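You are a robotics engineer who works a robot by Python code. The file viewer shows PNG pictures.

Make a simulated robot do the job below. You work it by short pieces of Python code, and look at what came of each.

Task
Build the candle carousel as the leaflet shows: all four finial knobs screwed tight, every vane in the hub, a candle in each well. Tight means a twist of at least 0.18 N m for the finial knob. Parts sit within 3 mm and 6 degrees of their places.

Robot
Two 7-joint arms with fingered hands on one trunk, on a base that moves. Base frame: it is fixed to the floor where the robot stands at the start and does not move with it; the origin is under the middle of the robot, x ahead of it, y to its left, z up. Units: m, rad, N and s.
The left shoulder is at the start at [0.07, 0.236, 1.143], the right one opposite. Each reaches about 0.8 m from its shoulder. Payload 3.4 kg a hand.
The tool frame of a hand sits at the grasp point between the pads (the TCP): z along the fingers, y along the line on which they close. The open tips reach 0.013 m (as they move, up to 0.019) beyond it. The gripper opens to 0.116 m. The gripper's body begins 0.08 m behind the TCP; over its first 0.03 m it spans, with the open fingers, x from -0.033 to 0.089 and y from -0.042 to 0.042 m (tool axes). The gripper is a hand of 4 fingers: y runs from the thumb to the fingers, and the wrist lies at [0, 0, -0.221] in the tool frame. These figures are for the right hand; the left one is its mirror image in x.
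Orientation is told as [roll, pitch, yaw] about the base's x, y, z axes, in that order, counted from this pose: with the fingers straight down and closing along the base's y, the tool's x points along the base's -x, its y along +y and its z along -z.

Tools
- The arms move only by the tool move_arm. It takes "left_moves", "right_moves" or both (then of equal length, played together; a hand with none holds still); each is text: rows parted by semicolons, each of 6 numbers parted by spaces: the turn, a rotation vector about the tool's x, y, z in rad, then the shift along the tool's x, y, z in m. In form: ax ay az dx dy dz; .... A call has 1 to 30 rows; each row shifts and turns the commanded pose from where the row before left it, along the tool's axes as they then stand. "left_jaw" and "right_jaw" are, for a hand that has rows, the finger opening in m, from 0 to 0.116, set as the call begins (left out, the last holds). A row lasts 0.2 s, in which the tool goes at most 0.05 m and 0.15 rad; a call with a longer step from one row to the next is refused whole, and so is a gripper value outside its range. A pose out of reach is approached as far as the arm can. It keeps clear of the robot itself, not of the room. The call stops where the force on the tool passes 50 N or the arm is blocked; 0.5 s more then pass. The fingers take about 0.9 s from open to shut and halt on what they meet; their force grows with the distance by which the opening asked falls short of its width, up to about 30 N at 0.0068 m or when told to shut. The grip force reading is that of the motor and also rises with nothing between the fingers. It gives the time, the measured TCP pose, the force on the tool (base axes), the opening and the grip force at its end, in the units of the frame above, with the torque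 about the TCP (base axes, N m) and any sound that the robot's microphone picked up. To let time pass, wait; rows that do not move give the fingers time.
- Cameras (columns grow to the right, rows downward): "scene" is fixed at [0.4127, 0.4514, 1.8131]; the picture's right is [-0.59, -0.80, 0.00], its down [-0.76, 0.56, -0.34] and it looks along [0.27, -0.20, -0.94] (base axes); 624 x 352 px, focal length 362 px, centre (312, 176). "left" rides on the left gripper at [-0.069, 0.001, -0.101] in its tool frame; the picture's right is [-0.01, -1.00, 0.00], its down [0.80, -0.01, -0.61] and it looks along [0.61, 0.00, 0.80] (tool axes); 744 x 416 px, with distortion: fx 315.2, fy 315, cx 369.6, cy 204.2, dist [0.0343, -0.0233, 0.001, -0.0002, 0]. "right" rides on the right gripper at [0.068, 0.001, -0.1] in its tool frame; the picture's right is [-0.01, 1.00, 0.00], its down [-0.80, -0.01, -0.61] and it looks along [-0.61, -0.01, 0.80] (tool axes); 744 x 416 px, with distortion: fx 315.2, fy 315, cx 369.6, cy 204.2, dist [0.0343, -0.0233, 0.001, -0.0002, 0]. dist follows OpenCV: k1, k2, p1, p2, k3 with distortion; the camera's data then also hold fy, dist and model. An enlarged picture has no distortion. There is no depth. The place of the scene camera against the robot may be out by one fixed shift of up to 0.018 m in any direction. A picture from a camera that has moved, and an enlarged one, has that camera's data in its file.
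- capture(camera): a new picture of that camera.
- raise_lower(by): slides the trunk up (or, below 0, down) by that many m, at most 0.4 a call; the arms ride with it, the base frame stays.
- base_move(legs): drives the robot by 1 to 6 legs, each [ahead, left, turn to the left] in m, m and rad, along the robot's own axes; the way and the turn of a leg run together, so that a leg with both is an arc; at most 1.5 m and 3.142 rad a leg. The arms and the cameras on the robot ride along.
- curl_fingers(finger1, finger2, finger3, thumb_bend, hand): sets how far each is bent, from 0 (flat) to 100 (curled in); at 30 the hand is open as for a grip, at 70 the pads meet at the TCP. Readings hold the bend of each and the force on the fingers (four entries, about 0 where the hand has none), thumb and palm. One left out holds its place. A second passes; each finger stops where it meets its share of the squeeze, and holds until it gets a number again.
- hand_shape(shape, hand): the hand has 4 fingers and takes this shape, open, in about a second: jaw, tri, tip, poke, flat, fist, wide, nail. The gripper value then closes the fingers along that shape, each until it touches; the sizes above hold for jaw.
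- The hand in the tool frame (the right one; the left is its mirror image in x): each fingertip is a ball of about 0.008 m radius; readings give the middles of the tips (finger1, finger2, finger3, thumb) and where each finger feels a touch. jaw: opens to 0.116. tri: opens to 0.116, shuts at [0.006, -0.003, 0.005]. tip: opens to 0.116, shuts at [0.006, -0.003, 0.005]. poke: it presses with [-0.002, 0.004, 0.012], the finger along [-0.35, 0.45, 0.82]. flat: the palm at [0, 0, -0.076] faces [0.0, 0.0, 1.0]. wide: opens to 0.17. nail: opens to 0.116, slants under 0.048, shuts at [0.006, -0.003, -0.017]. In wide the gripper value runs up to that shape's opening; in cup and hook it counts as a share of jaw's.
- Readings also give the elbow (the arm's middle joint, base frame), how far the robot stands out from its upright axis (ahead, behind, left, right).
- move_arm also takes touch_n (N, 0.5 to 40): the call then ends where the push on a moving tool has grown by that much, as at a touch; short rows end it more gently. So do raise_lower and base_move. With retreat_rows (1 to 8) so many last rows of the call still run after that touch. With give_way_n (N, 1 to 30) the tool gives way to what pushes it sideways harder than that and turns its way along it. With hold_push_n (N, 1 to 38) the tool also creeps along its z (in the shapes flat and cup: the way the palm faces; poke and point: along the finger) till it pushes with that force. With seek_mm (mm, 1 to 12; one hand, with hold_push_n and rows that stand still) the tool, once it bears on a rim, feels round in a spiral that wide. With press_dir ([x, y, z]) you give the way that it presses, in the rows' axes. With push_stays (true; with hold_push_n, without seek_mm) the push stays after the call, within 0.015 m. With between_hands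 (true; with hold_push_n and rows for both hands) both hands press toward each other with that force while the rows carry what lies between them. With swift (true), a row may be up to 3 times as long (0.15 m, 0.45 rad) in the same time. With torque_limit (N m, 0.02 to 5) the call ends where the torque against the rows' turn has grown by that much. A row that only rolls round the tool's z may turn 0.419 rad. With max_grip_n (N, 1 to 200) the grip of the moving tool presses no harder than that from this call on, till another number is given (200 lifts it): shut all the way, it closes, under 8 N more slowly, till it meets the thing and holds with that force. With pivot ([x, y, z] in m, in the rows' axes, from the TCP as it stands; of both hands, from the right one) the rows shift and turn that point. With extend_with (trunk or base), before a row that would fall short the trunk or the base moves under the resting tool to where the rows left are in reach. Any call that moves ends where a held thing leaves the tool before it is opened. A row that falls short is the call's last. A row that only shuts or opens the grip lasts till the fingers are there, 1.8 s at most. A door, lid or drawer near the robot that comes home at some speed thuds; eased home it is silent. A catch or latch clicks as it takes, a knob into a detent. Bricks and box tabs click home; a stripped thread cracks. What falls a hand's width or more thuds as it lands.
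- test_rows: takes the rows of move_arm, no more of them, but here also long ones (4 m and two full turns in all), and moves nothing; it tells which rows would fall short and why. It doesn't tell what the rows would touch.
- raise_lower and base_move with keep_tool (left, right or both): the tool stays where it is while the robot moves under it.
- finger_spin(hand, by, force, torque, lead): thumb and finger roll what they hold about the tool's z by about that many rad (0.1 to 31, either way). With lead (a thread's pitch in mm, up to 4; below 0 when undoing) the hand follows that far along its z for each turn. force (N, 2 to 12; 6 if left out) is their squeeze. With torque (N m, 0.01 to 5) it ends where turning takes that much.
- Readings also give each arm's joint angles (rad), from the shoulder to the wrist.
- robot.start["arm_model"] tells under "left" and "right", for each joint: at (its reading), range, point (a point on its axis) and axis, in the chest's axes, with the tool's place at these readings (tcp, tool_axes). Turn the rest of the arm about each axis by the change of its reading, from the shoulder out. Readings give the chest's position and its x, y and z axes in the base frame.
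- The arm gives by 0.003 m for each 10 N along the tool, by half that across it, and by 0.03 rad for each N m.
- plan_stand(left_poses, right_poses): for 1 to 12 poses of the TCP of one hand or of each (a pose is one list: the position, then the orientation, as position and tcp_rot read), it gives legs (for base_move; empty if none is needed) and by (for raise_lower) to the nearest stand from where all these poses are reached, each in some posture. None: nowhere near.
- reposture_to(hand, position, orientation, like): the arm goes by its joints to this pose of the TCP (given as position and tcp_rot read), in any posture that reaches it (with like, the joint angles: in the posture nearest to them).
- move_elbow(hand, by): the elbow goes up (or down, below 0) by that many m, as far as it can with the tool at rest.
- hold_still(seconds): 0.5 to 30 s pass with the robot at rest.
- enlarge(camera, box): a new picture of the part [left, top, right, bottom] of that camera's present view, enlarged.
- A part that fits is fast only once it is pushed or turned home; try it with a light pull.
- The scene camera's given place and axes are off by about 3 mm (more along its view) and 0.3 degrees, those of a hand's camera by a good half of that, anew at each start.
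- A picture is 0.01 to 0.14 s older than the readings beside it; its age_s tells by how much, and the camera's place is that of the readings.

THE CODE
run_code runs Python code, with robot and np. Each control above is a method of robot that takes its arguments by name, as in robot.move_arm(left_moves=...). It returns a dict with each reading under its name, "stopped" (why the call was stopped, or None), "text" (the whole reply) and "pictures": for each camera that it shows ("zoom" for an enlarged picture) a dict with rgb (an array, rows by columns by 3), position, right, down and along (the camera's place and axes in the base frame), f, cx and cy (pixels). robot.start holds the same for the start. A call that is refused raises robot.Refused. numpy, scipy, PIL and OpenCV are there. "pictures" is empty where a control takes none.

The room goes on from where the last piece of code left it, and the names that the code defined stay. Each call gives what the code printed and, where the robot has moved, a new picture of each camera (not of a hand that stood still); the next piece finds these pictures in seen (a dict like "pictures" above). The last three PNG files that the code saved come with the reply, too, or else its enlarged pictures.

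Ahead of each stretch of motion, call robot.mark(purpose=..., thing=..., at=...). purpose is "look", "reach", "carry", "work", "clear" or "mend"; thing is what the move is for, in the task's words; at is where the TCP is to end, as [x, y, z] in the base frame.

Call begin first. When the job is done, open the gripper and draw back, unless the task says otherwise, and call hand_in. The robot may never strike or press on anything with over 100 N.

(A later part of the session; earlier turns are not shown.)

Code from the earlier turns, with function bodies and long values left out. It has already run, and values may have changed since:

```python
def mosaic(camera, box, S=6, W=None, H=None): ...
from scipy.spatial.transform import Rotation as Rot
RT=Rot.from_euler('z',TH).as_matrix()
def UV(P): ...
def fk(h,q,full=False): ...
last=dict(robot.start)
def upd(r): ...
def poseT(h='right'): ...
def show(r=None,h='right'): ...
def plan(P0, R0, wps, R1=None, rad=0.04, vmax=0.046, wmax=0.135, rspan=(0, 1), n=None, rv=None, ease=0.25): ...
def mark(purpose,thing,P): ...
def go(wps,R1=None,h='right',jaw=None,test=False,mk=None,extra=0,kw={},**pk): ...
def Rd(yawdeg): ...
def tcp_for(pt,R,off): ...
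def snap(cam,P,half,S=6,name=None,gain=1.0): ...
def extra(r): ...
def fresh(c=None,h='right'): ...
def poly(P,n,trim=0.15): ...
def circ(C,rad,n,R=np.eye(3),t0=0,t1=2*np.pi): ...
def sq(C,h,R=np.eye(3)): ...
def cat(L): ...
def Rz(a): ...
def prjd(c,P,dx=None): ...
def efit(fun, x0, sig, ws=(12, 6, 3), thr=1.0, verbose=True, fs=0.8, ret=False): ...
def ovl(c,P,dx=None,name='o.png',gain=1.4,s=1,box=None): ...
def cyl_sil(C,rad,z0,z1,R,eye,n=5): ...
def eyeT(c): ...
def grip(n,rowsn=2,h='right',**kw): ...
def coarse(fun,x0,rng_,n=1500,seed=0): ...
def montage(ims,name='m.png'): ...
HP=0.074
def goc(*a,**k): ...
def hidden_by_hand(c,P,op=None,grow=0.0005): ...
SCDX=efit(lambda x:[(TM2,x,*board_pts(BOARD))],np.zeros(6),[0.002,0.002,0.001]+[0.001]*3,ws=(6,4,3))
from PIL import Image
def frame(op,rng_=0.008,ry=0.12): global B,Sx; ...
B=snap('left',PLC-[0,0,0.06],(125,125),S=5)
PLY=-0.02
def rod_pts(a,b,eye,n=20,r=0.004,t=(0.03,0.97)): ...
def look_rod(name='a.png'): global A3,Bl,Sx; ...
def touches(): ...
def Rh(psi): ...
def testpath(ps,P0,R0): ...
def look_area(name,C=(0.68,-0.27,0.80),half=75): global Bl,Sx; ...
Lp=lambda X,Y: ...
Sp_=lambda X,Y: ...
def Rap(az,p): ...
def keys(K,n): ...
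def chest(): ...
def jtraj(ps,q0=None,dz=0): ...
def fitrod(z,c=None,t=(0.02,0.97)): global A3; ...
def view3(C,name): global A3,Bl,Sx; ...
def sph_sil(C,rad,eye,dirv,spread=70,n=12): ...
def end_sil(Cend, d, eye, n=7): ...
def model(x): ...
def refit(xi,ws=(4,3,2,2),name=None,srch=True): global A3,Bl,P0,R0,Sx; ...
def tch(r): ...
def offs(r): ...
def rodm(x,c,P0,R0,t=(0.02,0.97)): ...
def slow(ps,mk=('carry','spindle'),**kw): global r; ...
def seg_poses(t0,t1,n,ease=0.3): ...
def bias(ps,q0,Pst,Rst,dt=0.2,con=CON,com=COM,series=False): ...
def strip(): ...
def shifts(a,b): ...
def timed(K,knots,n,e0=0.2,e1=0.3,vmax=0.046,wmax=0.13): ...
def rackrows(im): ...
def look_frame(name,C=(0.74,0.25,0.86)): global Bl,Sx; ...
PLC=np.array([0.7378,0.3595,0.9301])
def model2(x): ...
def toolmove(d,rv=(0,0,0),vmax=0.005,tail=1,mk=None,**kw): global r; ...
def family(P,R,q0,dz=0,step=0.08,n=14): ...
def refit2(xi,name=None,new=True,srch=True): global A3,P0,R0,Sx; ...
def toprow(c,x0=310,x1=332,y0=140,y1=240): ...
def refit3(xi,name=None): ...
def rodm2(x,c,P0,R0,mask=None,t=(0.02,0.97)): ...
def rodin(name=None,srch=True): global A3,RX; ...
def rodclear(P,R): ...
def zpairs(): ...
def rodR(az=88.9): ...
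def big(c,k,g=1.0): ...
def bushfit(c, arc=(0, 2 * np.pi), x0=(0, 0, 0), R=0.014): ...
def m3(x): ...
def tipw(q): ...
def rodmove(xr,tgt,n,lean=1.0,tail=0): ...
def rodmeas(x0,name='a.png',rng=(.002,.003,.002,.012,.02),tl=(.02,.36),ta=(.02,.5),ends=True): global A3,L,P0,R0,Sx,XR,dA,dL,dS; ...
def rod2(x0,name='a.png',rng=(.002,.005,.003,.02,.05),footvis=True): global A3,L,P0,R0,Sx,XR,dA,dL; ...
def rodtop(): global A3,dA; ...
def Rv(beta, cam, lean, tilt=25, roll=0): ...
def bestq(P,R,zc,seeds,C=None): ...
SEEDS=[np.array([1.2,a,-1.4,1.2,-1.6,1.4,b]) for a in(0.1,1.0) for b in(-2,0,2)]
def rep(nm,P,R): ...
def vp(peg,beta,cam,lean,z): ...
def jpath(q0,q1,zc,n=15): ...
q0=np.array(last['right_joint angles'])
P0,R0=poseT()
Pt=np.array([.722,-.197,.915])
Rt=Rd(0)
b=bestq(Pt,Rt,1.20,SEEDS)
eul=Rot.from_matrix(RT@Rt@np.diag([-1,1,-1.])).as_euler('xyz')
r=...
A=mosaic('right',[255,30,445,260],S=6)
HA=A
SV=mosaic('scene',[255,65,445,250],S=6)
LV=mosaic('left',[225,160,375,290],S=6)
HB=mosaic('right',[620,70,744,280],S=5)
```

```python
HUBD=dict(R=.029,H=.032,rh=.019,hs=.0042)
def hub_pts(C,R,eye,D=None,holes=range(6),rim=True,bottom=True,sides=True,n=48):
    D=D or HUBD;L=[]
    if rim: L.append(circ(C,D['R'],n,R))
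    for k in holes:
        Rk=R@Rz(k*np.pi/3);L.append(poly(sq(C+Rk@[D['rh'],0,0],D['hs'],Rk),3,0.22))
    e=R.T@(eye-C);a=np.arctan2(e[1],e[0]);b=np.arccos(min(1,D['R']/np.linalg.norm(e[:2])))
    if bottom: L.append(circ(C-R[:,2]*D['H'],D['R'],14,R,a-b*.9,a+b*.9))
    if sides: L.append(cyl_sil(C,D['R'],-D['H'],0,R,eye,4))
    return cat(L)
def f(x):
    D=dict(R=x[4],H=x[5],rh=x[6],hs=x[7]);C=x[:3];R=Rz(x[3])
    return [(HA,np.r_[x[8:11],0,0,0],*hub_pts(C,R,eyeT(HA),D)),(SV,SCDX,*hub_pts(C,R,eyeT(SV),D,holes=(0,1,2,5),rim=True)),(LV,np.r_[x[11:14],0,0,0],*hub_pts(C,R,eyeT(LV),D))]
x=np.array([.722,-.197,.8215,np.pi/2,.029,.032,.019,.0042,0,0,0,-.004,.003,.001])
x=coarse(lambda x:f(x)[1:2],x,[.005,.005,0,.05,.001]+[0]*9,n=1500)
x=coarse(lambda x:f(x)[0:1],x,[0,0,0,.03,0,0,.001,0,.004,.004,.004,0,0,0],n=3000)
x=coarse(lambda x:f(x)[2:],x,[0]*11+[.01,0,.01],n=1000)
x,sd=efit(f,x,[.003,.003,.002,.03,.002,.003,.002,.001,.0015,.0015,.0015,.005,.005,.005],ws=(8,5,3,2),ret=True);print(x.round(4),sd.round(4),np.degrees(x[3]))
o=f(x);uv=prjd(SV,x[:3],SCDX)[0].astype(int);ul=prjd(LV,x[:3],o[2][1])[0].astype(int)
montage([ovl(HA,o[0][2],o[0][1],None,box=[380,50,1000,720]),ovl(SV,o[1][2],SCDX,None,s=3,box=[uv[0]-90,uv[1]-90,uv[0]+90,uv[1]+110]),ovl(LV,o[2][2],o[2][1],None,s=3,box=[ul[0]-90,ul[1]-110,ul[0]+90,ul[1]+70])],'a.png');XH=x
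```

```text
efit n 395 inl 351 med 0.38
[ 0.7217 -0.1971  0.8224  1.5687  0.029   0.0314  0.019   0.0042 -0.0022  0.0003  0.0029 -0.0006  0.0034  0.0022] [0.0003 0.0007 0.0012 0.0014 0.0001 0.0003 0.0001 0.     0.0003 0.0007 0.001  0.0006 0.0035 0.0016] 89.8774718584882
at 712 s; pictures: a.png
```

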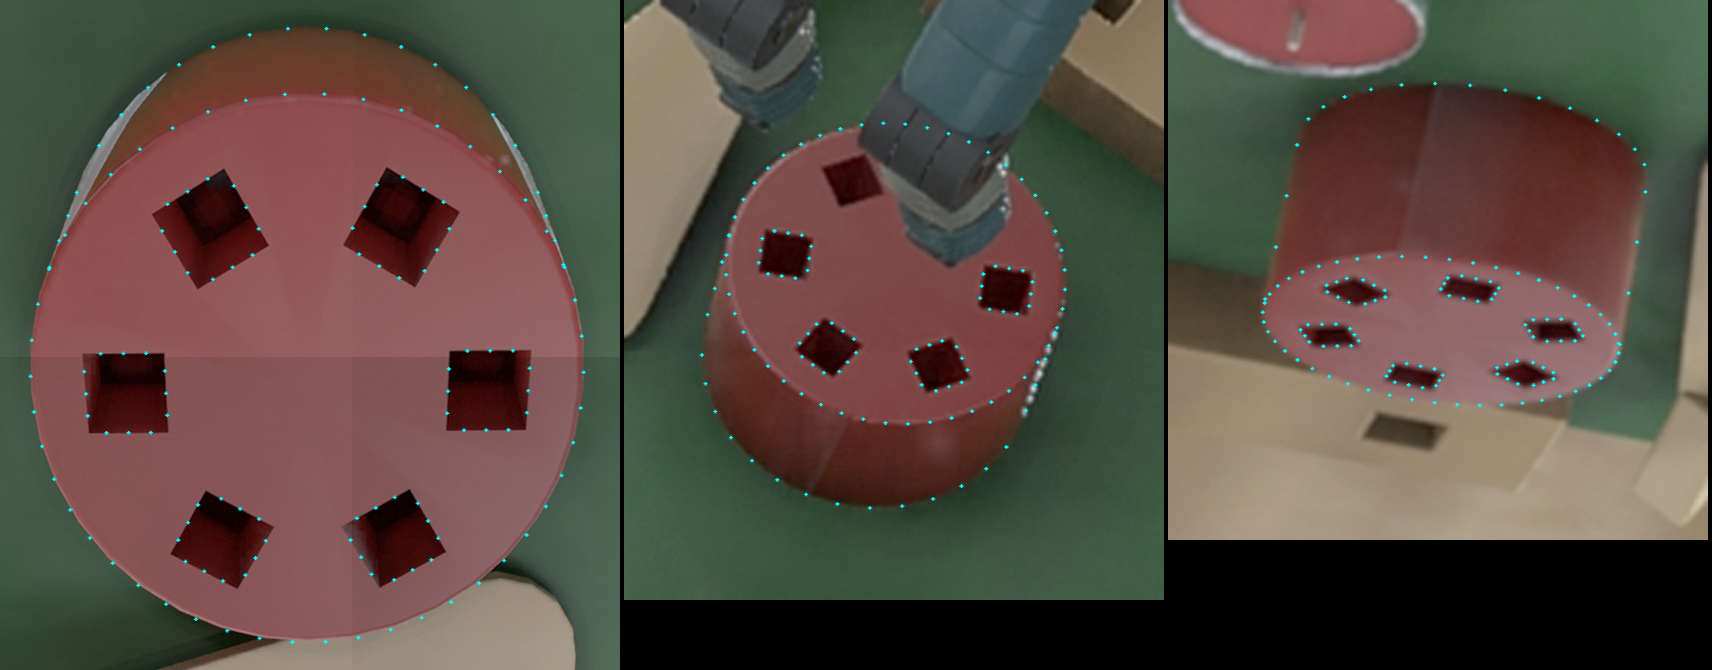

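```python
HUBD=dict(R=.029,H=.0318,rh=.019,hs=.0042)
Hc=XH[:3]-XH[8:11];PG=tcp_for(Hc-[0,0,.012],Rd(0),[0,.0011,.0045]);print(PG)
r=goc([PG+[0,0,.04],PG],Rd(0),jaw=0.066,mk=('reach','hub'),vmax=0.03,rad=0.03)
def hubhand(x0=None,name='a.png',holes=range(6),box=(230,20,520,330),rng=(.004,.004,.004,0.06,0,0)):
    # hub in the tool frame: centre of its top face and turn about tool axes
    global A
    A=mosaic('right',list(box),S=4);A['kind']='right';A['dx']=None;fresh(A);P0,R0=poseT();F=np.diag([1,-1,-1.])
    def pose(x): return P0+R0@x[:3],R0@Rot.from_rotvec([x[4],x[5],0]).as_matrix()@F@Rz(x[3])
    C,R=pose(x0);P,T=hub_pts(C,R,eyeT(A),holes=holes,bottom=False,sides=False);m=~hidden_by_hand(A,P,max(last['right_grip_width'],0),0.001)
    def f(x):
        C,R=pose(x);P,T=hub_pts(C,R,eyeT(A),holes=holes,bottom=False,sides=False);return [(A,None,P[m],T[m])]
    x=coarse(f,x0,rng,n=3000);x,sd=efit(f,x,[.003,.003,.003,.05,.02,.02],ws=(6,4,2),ret=True)
    print('hub in hand mm',(x[:3]*1000).round(2),'deg',np.degrees(x[3:]).round(2),'sd',(sd*1000).round(2));ovl(A,f(x)[0][2],None,name);return x
HH=hubhand(np.array([0,.0011,-.0075,np.pi/2,0,0]))
```

```text
[ 0.7239 -0.1985  0.812 ]
right uvz [ 0.7209 -0.1979  0.8108] rpy [0.1 0.2 0.3] w 0.0654 gf 0.1 F [0.3 1.  0.2] M [0.0, 0.0, 0.01] ff [0.0, 0.1, 0.0, 0.0, 0.0, 0.0] q [ 0.26  1.42 -0.65  1.6  -1.74  1.2   1.69] zc 1.1999 t 713.8 stop None
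efit n 102 inl 84 med 0.32
hub in hand mm [-0.16  0.36 -9.13] deg [89.51  0.09 -0.18] sd [0.09 0.02 0.13 1.84 3.39 3.19]
at 714 s; pictures: scene, right, a.png
```

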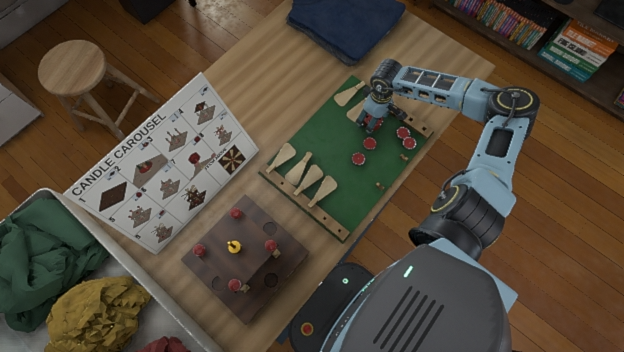

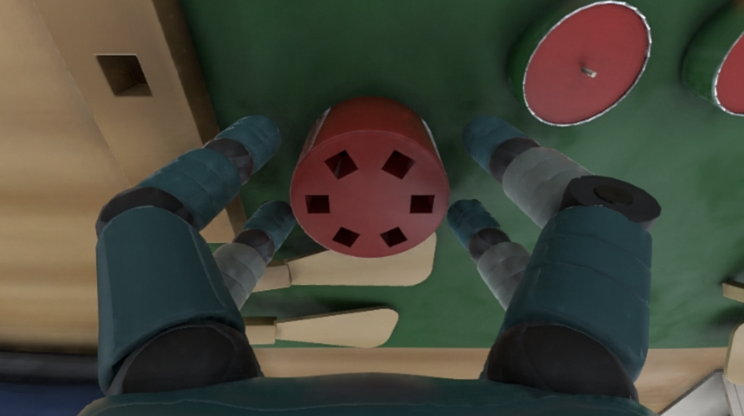

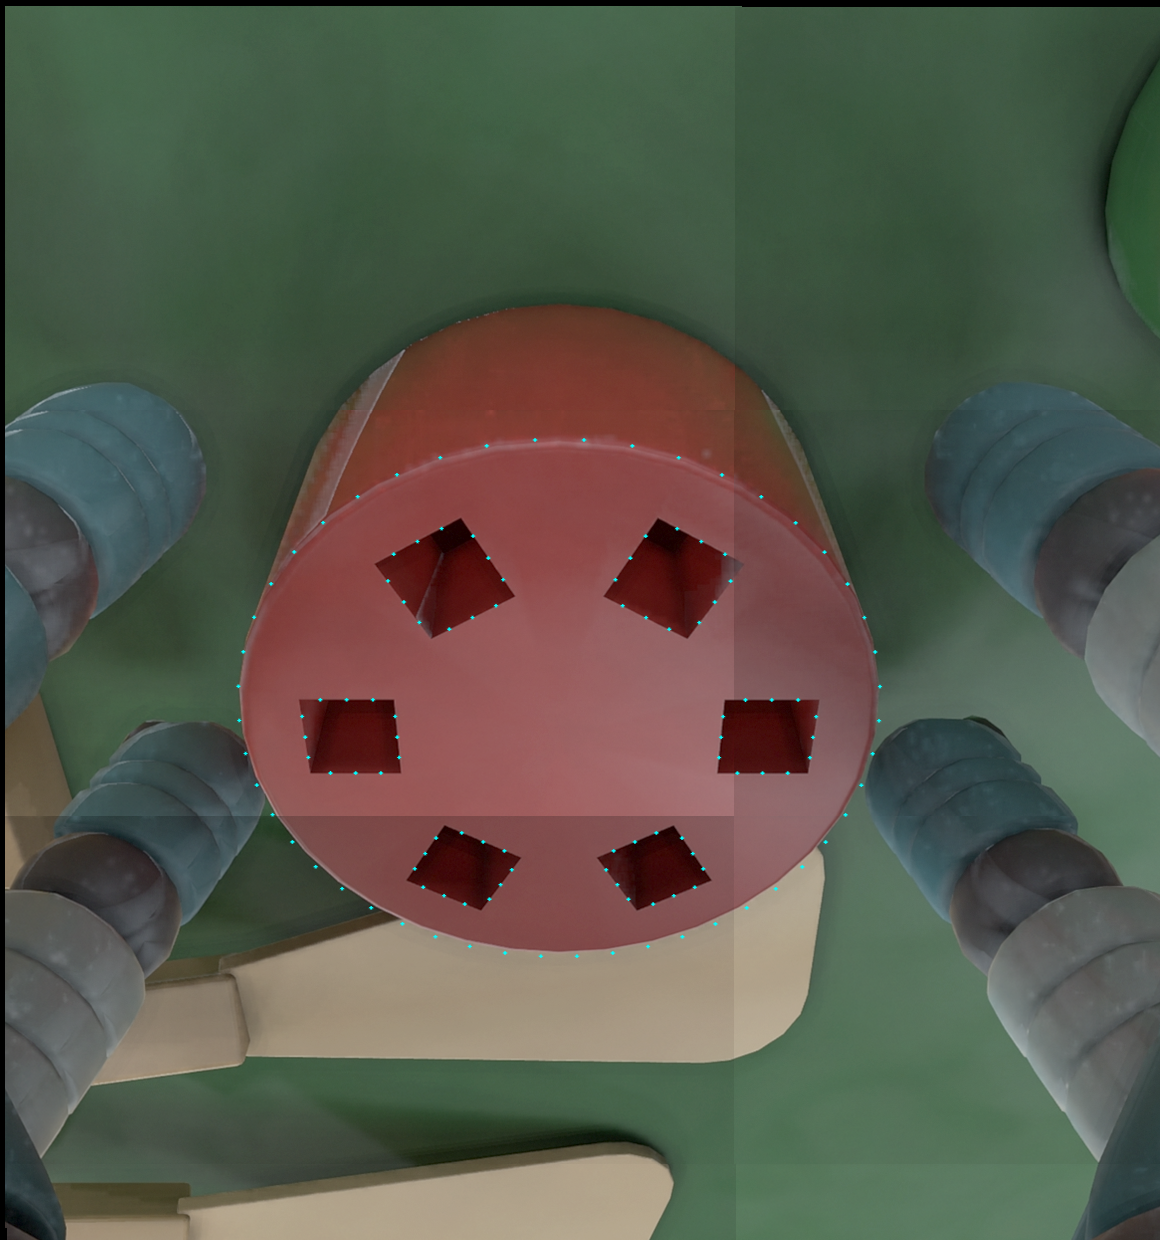

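```python
VA1=mosaic('right',[200,220,450,360],S=6);VA1['kind']='right';VA1['dx']=None
mark('reach','hub',poseT()[0]);r=grip(10,rowsn=3)
HH=hubhand(HH)
```

```text
right uvz [ 0.7237 -0.1977  0.8114] rpy [0.1 0.1 0.3] w 0.0412 gf 9.9 F [-0.2 -0.1 -0.2] M [-0.03, -0.02, 0.0] ff [8.4, 9.7, 9.0, 0.1, 9.7, 0.0] q [ 0.26  1.42 -0.65  1.6  -1.74  1.2   1.69] zc 1.1999 t 716.2 stop None
  >> right_mean force: [-0.12, -0.14, 0.11]
  >> right_touch: [[0.0149, 0.0236, 0.0035], [-0.0163, 0.0249, 0.0041], [-0.015, -0.0229, 0.0036], [0.016, -0.0233, 0.0035]]
[[0.0196, 0.0284, 0.0043], [-0.0197, 0.0288, 0.0038], [-0.0188, -0.0277, 0.0043], [0.0188, -0.027, 0.0038]]
efit n 106 inl 85 med 0.3
hub in hand mm [-0.01  0.99 -9.01] deg [88.36  0.11  0.32] sd [0.09 0.02 0.12 1.84 3.38 3.05]
at 716 s; pictures: scene, right, a.png
```

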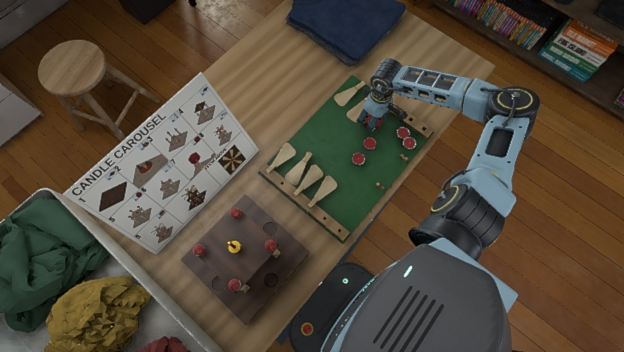

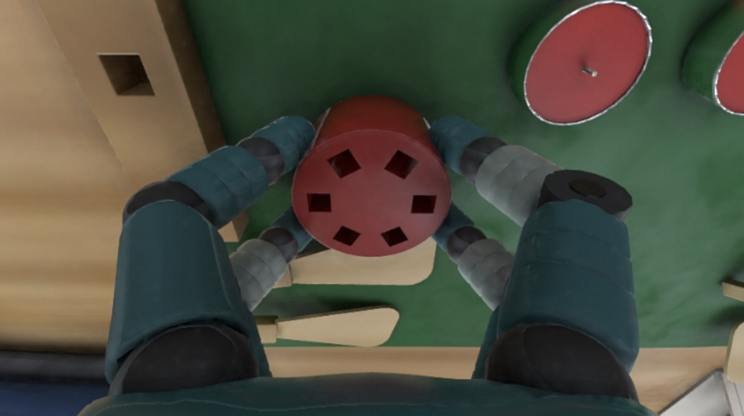

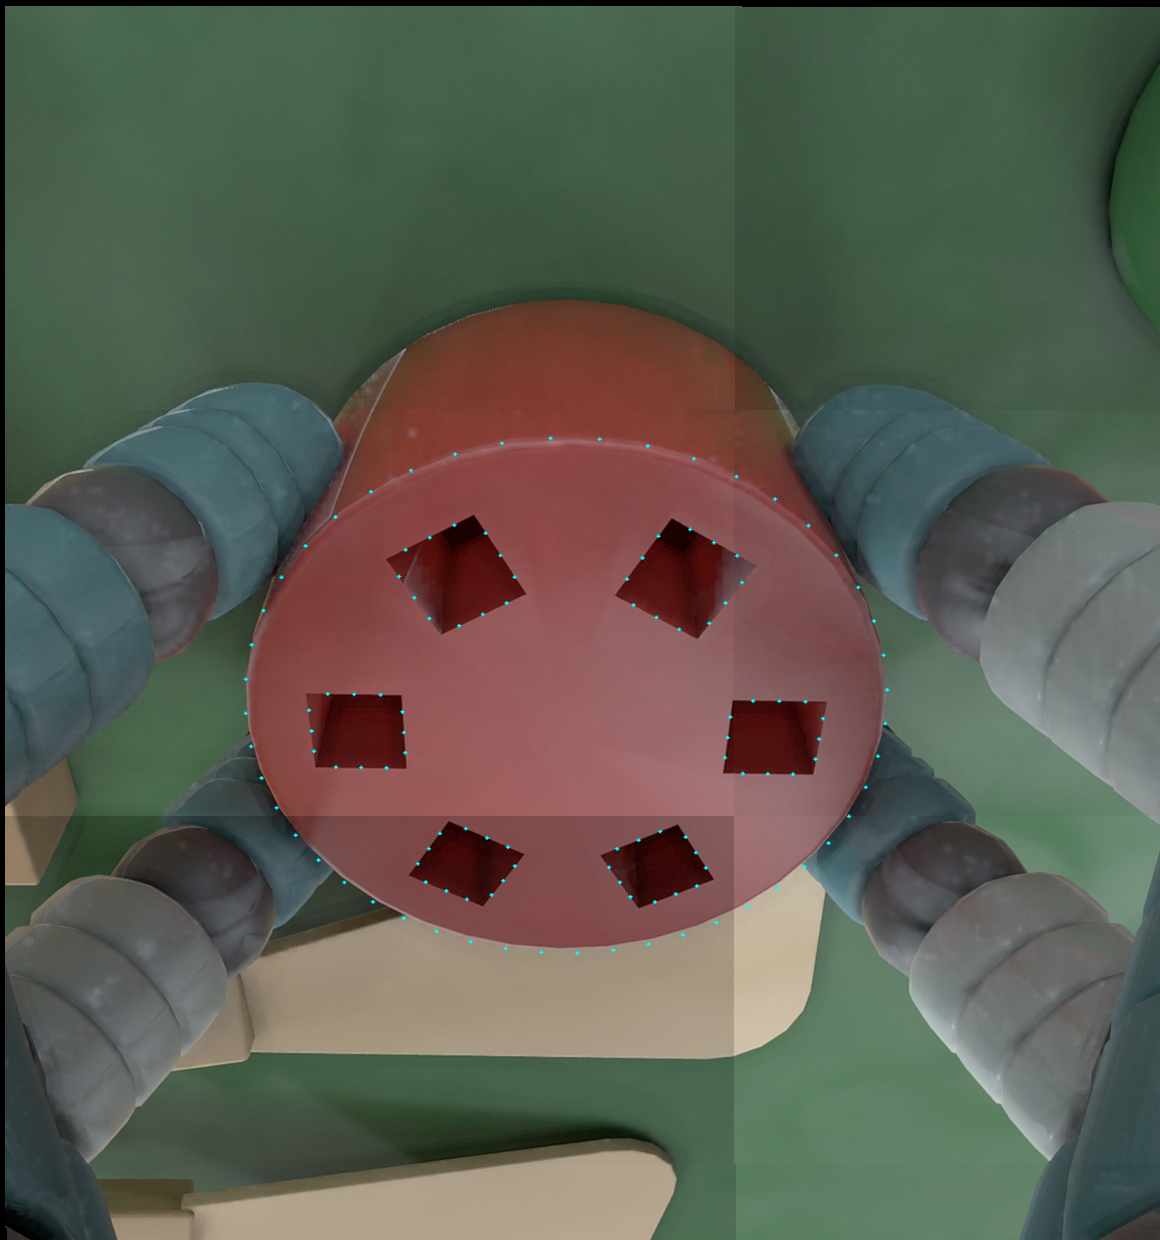

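```python
A['dx']=None
x,y=frame(0.04)
```

```text
efit n 253 inl 216 med 0.35
board moved [0. 0.] -0.01 left dx [-0.0006 -0.0003  0.0004 -0.0002  0.0001  0.    ]
efit n 249 inl 190 med 0.45
plate moved [0.001  0.0001] -0.07
at 716 s; pictures: m.png
```

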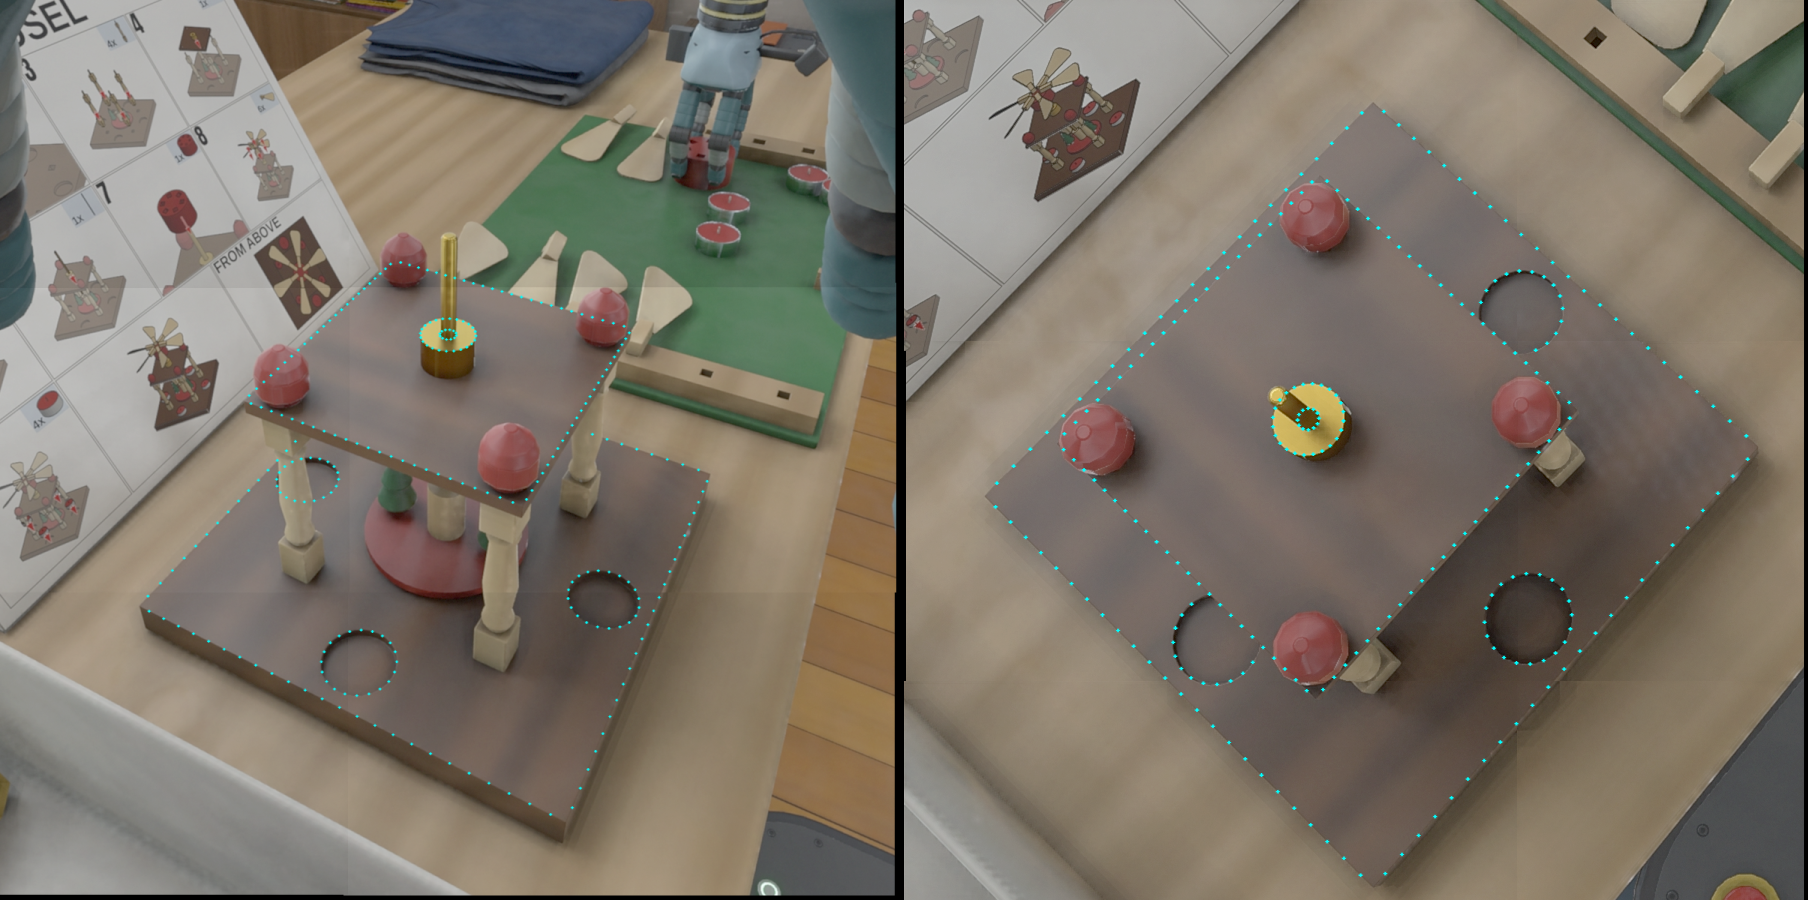

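```python
PLC=PLC+np.r_[y[:2],0];PLY=PLY+y[2];BT=np.array([PLC[0],PLC[1],0.948]);LDX=B['dx'].copy()
L=snap('left',[PLC[0],PLC[1],0.98],(30,40),S=6);L['dx']=LDX;Sx=snap('scene',[PLC[0],PLC[1],0.98],(20,20),S=6);Sx['dx']=SCDX
up=np.array([0,0,1.])
def f(x):
    o=[]
    for c in(L,Sx):
        e=eyeT(c);o.append((c,c['dx'],*cat([rod_pts(BT,x,e,12,0.00395,t=(.2,.95)),end_sil(x,up,e,9),circ(x,.00245,8)])))
    return o
ST=efit(f,[BT[0],BT[1],1.005],[.002,.002,.002],ws=(5,3,2));print(ST,PLC)
o=f(ST);montage([ovl(L,o[0][2],LDX,None,s=2),ovl(Sx,o[1][2],SCDX,None,s=3)],'a.png')
P0,R0=poseT();R1=Rd(30.5);PH=tcp_for(ST+[0,0,.009],R1,HH[:3]+[0,0,HUBD['H']]);print(PH)
wps=[P0+[0,0,.09],[.73,.12,1.04],[PH[0],PH[1]-.05,1.06],PH]
r=go(wps,R1,test=True,rad=0.07,rspan=(.15,.85),vmax=0.044)
ps=plan(P0,R0,wps,R1,rad=0.07,rspan=(.15,.85),vmax=0.044);print(np.array([p for p,R in ps]).round(3)[-10:])
```

```text
efit n 81 inl 64 med 0.38
[0.7388 0.3596 1.0058] [0.7388 0.3596 0.9301]
[0.7393 0.3587 1.0376]
21 every row is in reach
right fingertips at the last pose, as now bent (base frame): [[0.604, 0.525, 1.032], [0.631, 0.552, 1.032], [0.671, 0.51, 1.032], [0.642, 0.485, 1.032]]
[[0.73  0.096 1.027]
 [0.731 0.136 1.038]
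 [0.733 0.178 1.046]
 [0.735 0.219 1.051]
 [0.737 0.261 1.054]
 [0.738 0.297 1.054]
 [0.739 0.325 1.049]
 [0.739 0.344 1.044]
 [0.739 0.355 1.039]
 [0.739 0.359 1.038]]
at 716 s; pictures: scene, a.png
```

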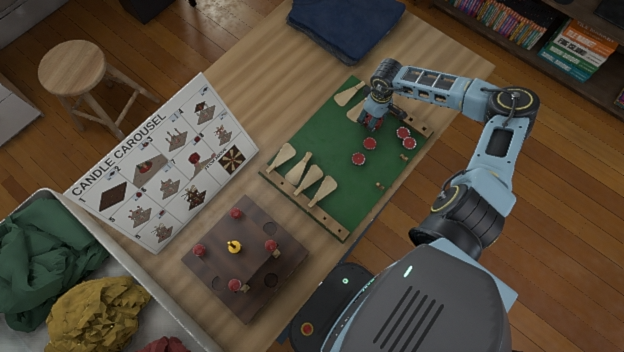

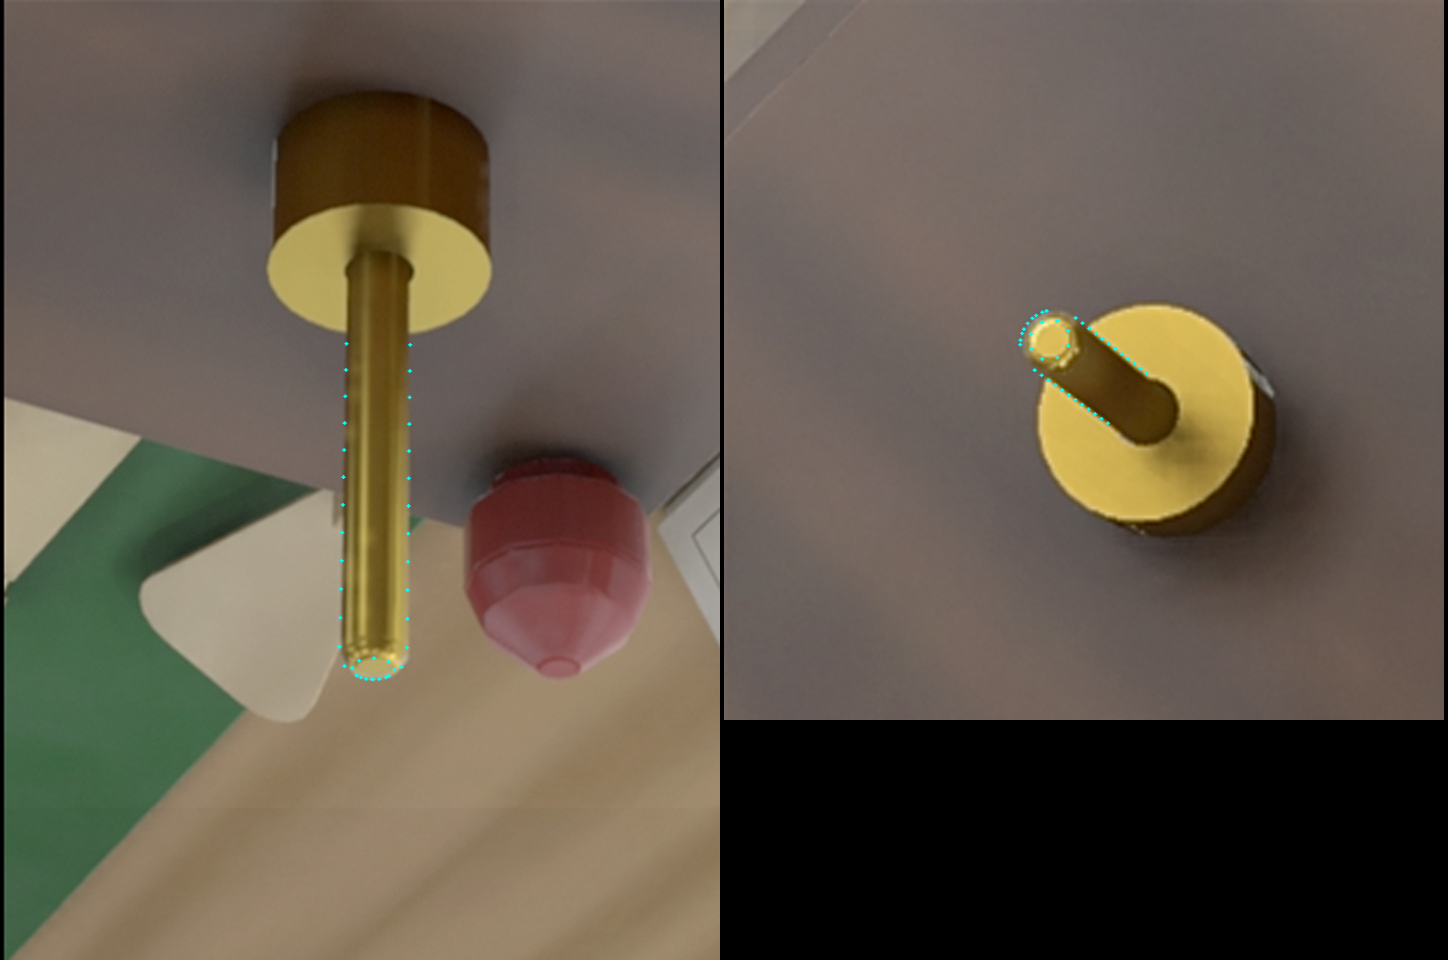

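```python
r=goc(wps,R1,rad=0.07,rspan=(.15,.85),vmax=0.04,mk=('carry','hub'));extra(r)
HH=hubhand(HH,name='b.png')
A=mosaic('right',[150,0,600,300],S=3);A['kind']='right';A['dx']=None;Image.fromarray(big(A,1,1.4)).save('a.png')
L=snap('left',[PLC[0],PLC[1],1.0],(45,55),S=6);L['dx']=LDX;Sx=snap('scene',[PLC[0],PLC[1],1.0],(40,40),S=6);Sx['dx']=SCDX
montage([big(L,1.5,1.5)[::-1,::-1],big(Sx,2,1.5)],'c.png')
```

```text
right uvz [0.7375 0.3606 1.0356] rpy [-0.1 -0.1 30.1] w 0.041 gf 9.9 F [-1.4 -0.3 -0.4] M [0.03, 0.0, -0.01] ff [9.0, 10.3, 9.9, 0.0, 10.5, 0.1] q [ 1.6   0.1  -1.42  1.57 -1.55  1.72  2.52] zc 1.2012 t 721.9 stop None
  >> right_touch: [[0.0151, 0.0252, 0.0039], [-0.0162, 0.0256, 0.0039], [-0.0151, -0.0242, 0.004], [0.0165, -0.0227, 0.0037]]
  >> right_touch: [[0.0151, 0.0252, 0.0039], [-0.0162, 0.0256, 0.0039], [-0.0151, -0.0242, 0.004], [0.0165, -0.0227, 0.0037]]
efit n 103 inl 84 med 0.23
hub in hand mm [-0.29  1.22 -8.99] deg [88.51  0.13  0.39] sd [0.1  0.02 0.14 1.77 3.26 3.12]
at 722 s; pictures: scene, right, b.png, a.png, c.png
```

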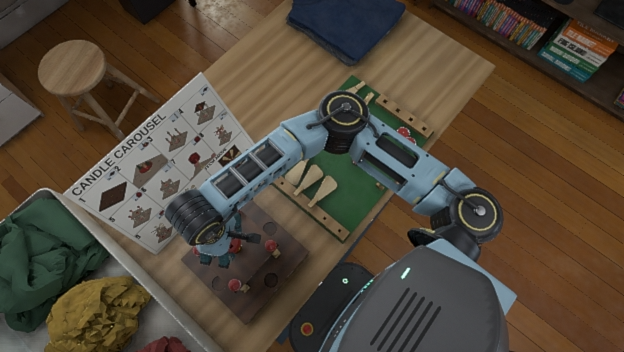

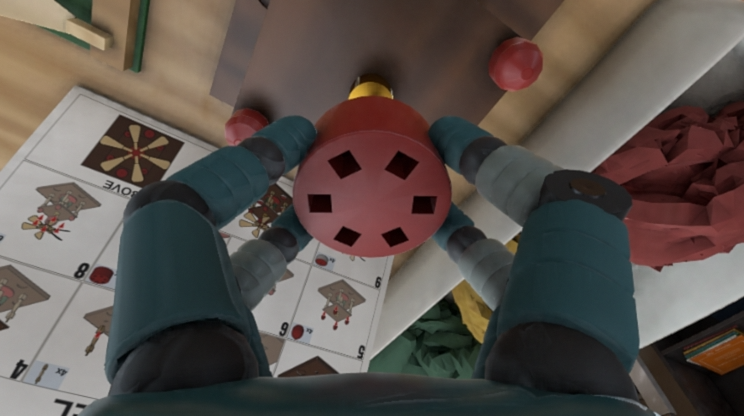

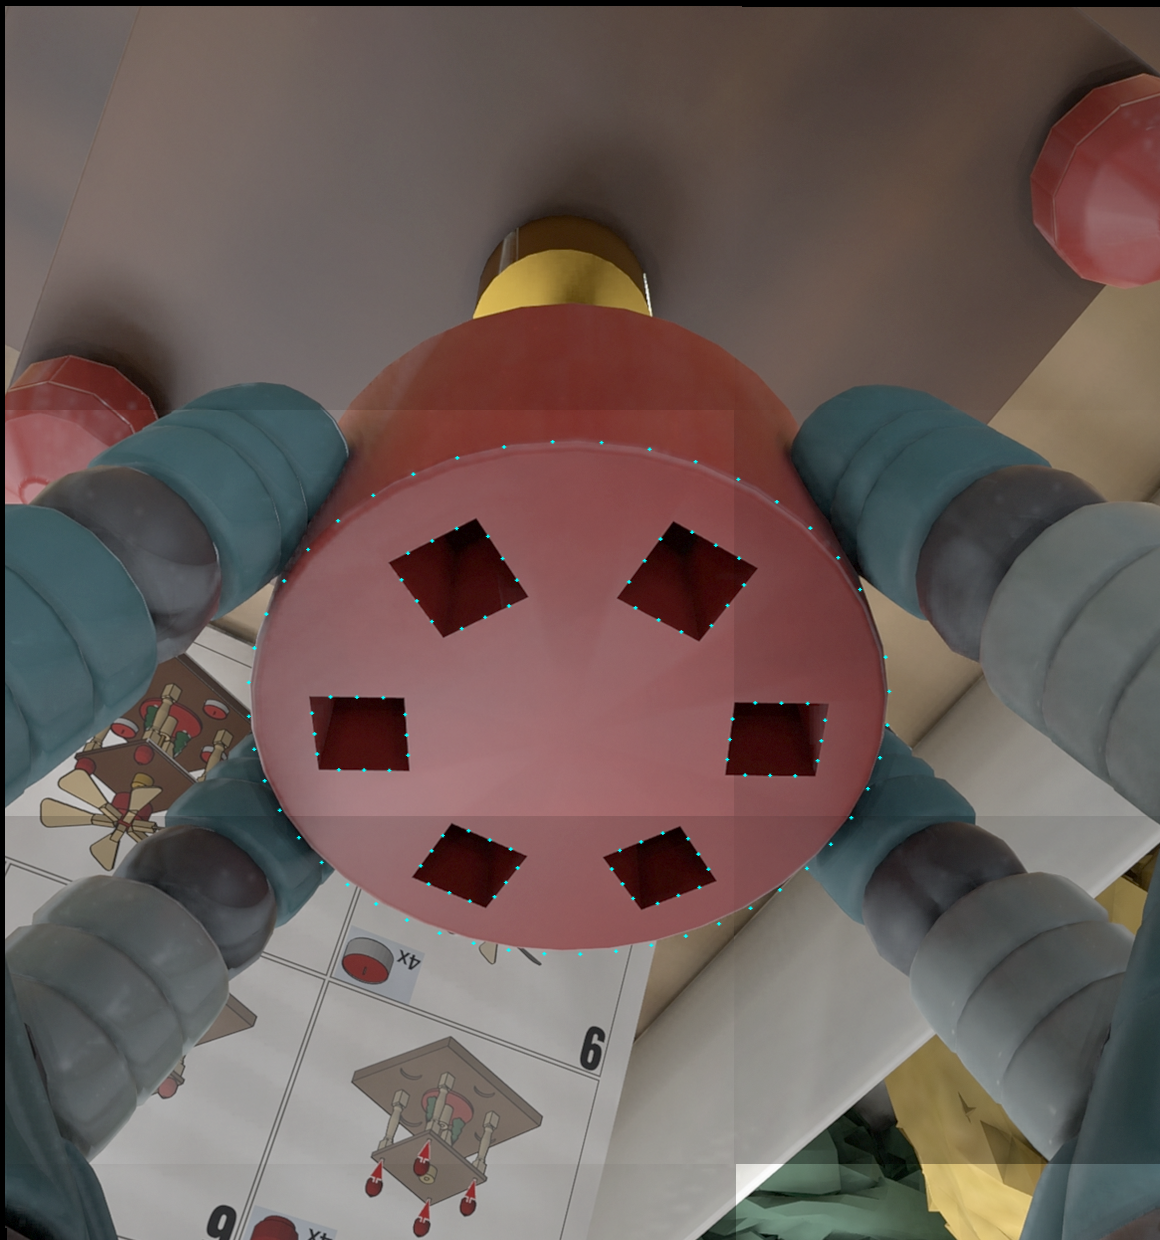

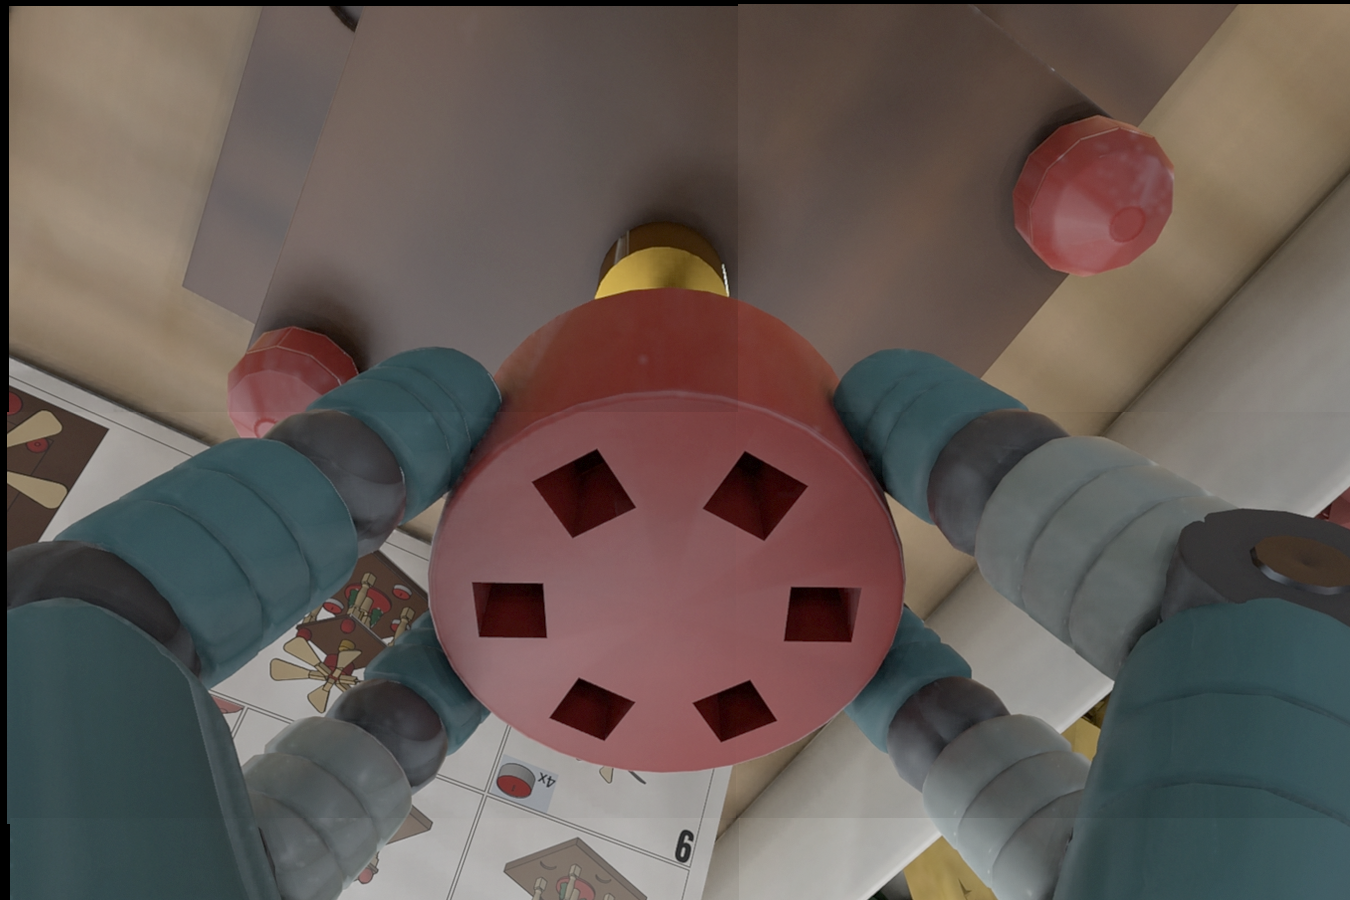

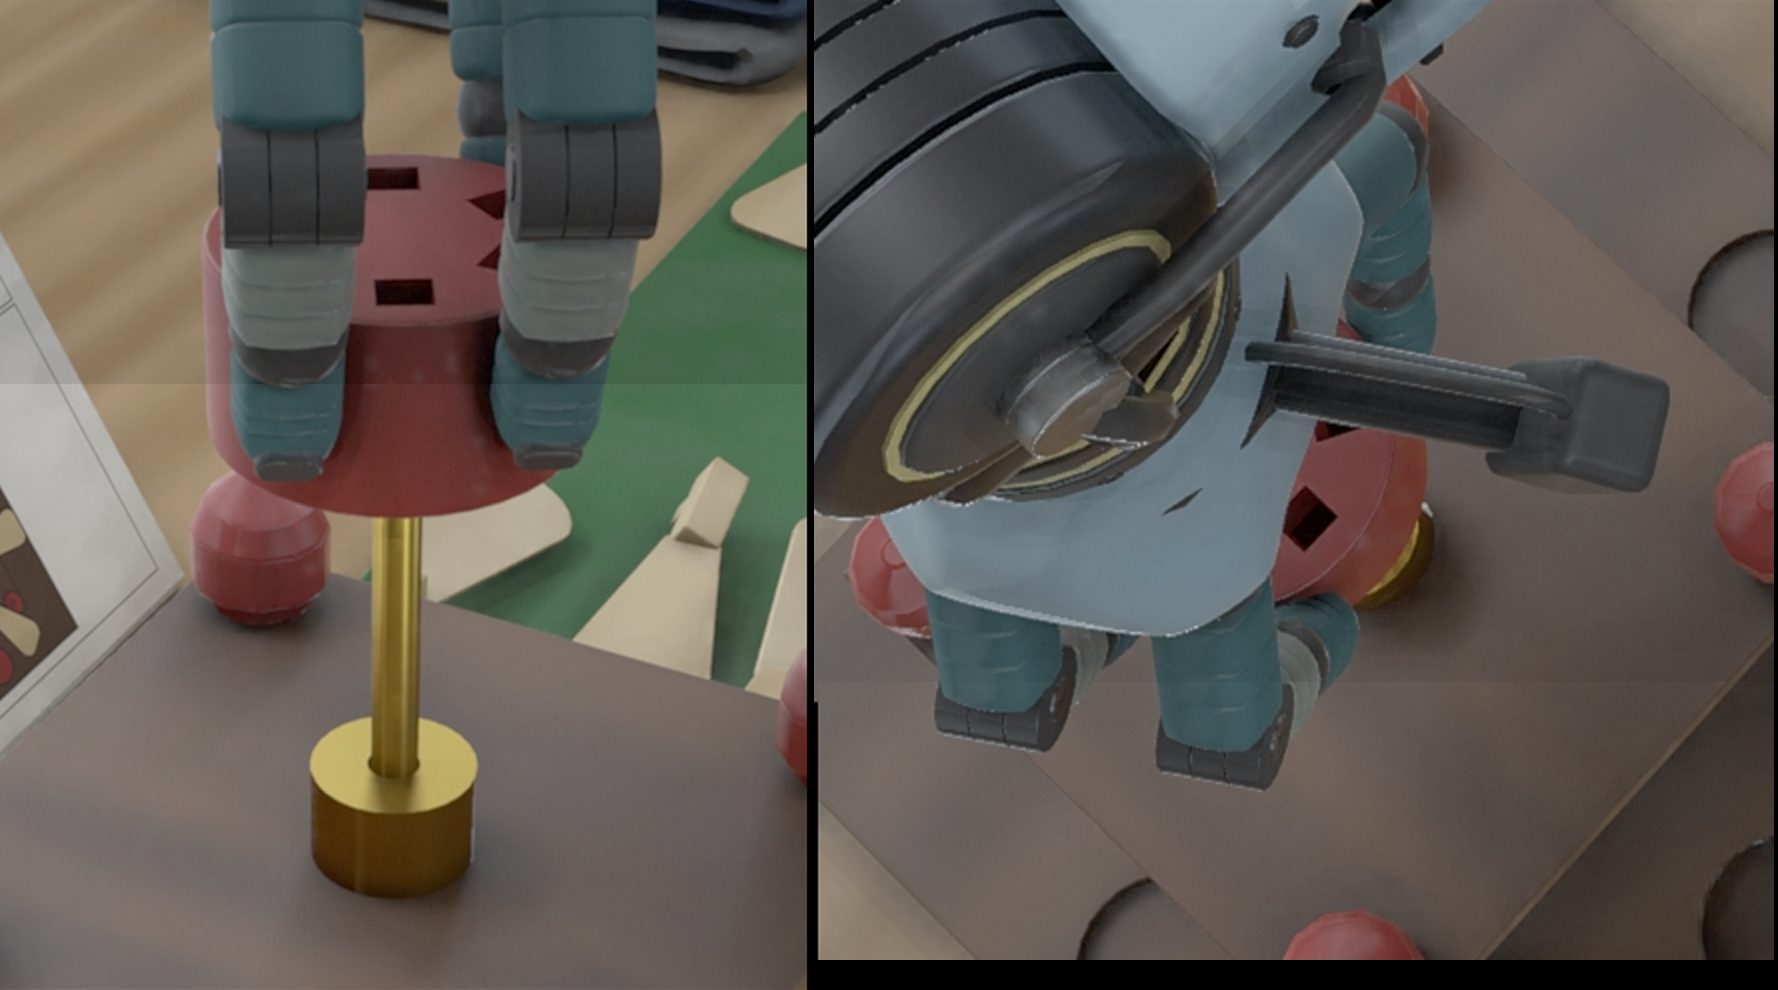

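```python
def leftfix(c):
    e=eyeT(c);P,T=cat([circ(BT,.014,36),cyl_sil(BT,.014,-0.017,-0.002,np.eye(3),e,6),rod_pts(BT,ST,e,8,0.00395,t=(.2,.42))])
    f=lambda x:[(c,np.r_[LDX[:3]+x,LDX[3:]],P,T)]
    x=coarse(f,np.zeros(3),(.003,0,.003),n=400);x=efit(f,x,[.001,.001,.002],ws=(4,3,2),verbose=False);c['dx']=f(x)[0][1];return x
def hubover(name='a.png'):
    global A,L,Sx
    A=mosaic('right',[150,0,600,300],S=3);A['kind']='right';A['dx']=None;fresh(A);P0,R0=poseT()
    L=snap('left',[PLC[0],PLC[1],1.0],(45,55),S=6);L['dx']=LDX;print('left',leftfix(L)*1000);Sx=snap('scene',[PLC[0],PLC[1],1.0],(40,40),S=6);Sx['dx']=SCDX
    Rh_=R0@Rot.from_rotvec([HH[4],HH[5],0]).as_matrix()@np.diag([1,-1,-1.])@Rz(HH[3]);C0=P0+R0@HH[:3];op=last['right_grip_width']
    e=eyeT(A);a=np.arctan2(*(e-BT)[1::-1])
    PA,TA=cat([circ(BT,.014,16,np.eye(3),a-1.1,a+1.1),circ(BT-[0,0,.018],.014,10,np.eye(3),a-.9,a+.9),poly(sq(PLC,HP,Rz(PLY)),30,0.17)])
    m=~hidden_by_hand(A,PA,op,0.003);d=PA-e;k=(C0[2]-.02-e[2])/d[:,2];m&=(np.linalg.norm((e+d*k[:,None]-C0)[:,:2],axis=1)>.033)|(np.arange(len(PA))<26);PA,TA=PA[m],TA[m]
    V=[]
    for c in(L,Sx):
        P,T=hub_pts(C0,Rh_,eyeT(c));m=~hidden_by_hand(c,P,op,0.002 if c is L else .006);V.append((c,P[m],T[m]))
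    f=lambda x:[(A,np.r_[x,0,0,0],PA,TA)]+[(c,c['dx'],P+x,T) for c,P,T in V]
    x=coarse(f,np.zeros(3),(.005,.005,.004),n=2500);x,sd=efit(f,x,[.003]*3,ws=(5,3,2),ret=True);A['dx']=np.r_[x,0,0,0]
    for i in range(3):
        y=efit(lambda x:[f(x)[i]],x,[.001]*3,ws=(3,2),verbose=False);print('  single',i,((y-x)*1000).round(2))
    bot=C0+x-Rh_[:,2]*HUBD['H'];print('dx',(x*1000).round(2),'bottom-spindle',((bot-ST)*1000).round(2),'tilt',np.degrees(Rh_[:2,2]).round(2),'yaw',np.degrees(np.arctan2(Rh_[1,0],Rh_[0,0])).round(1))
    o=f(x);montage([ovl(A,PA,A['dx'],None,box=[200,0,1200,500]),ovl(L,o[1][2],L['dx'],None,s=1.3),ovl(Sx,o[2][2],SCDX,None,s=1.3,box=[150,100,400,400])],name);return bot,Rh_
bot,Rh_=hubover()
```

```text
left [ 0.4453  0.0592 -0.039 ]
efit n 109 inl 70 med 0.64
  single 0 [-0.15  0.01  0.41]
  single 1 [ 0.5  -0.45 -0.33]
  single 2 [-0.12  0.   -0.03]
dx [-2.24  0.02  0.04] bottom-spindle [0.28 0.96 7.68] tilt [-0.01  0.46] yaw -61.3
at 722 s; pictures: none, as the robot has not moved
```

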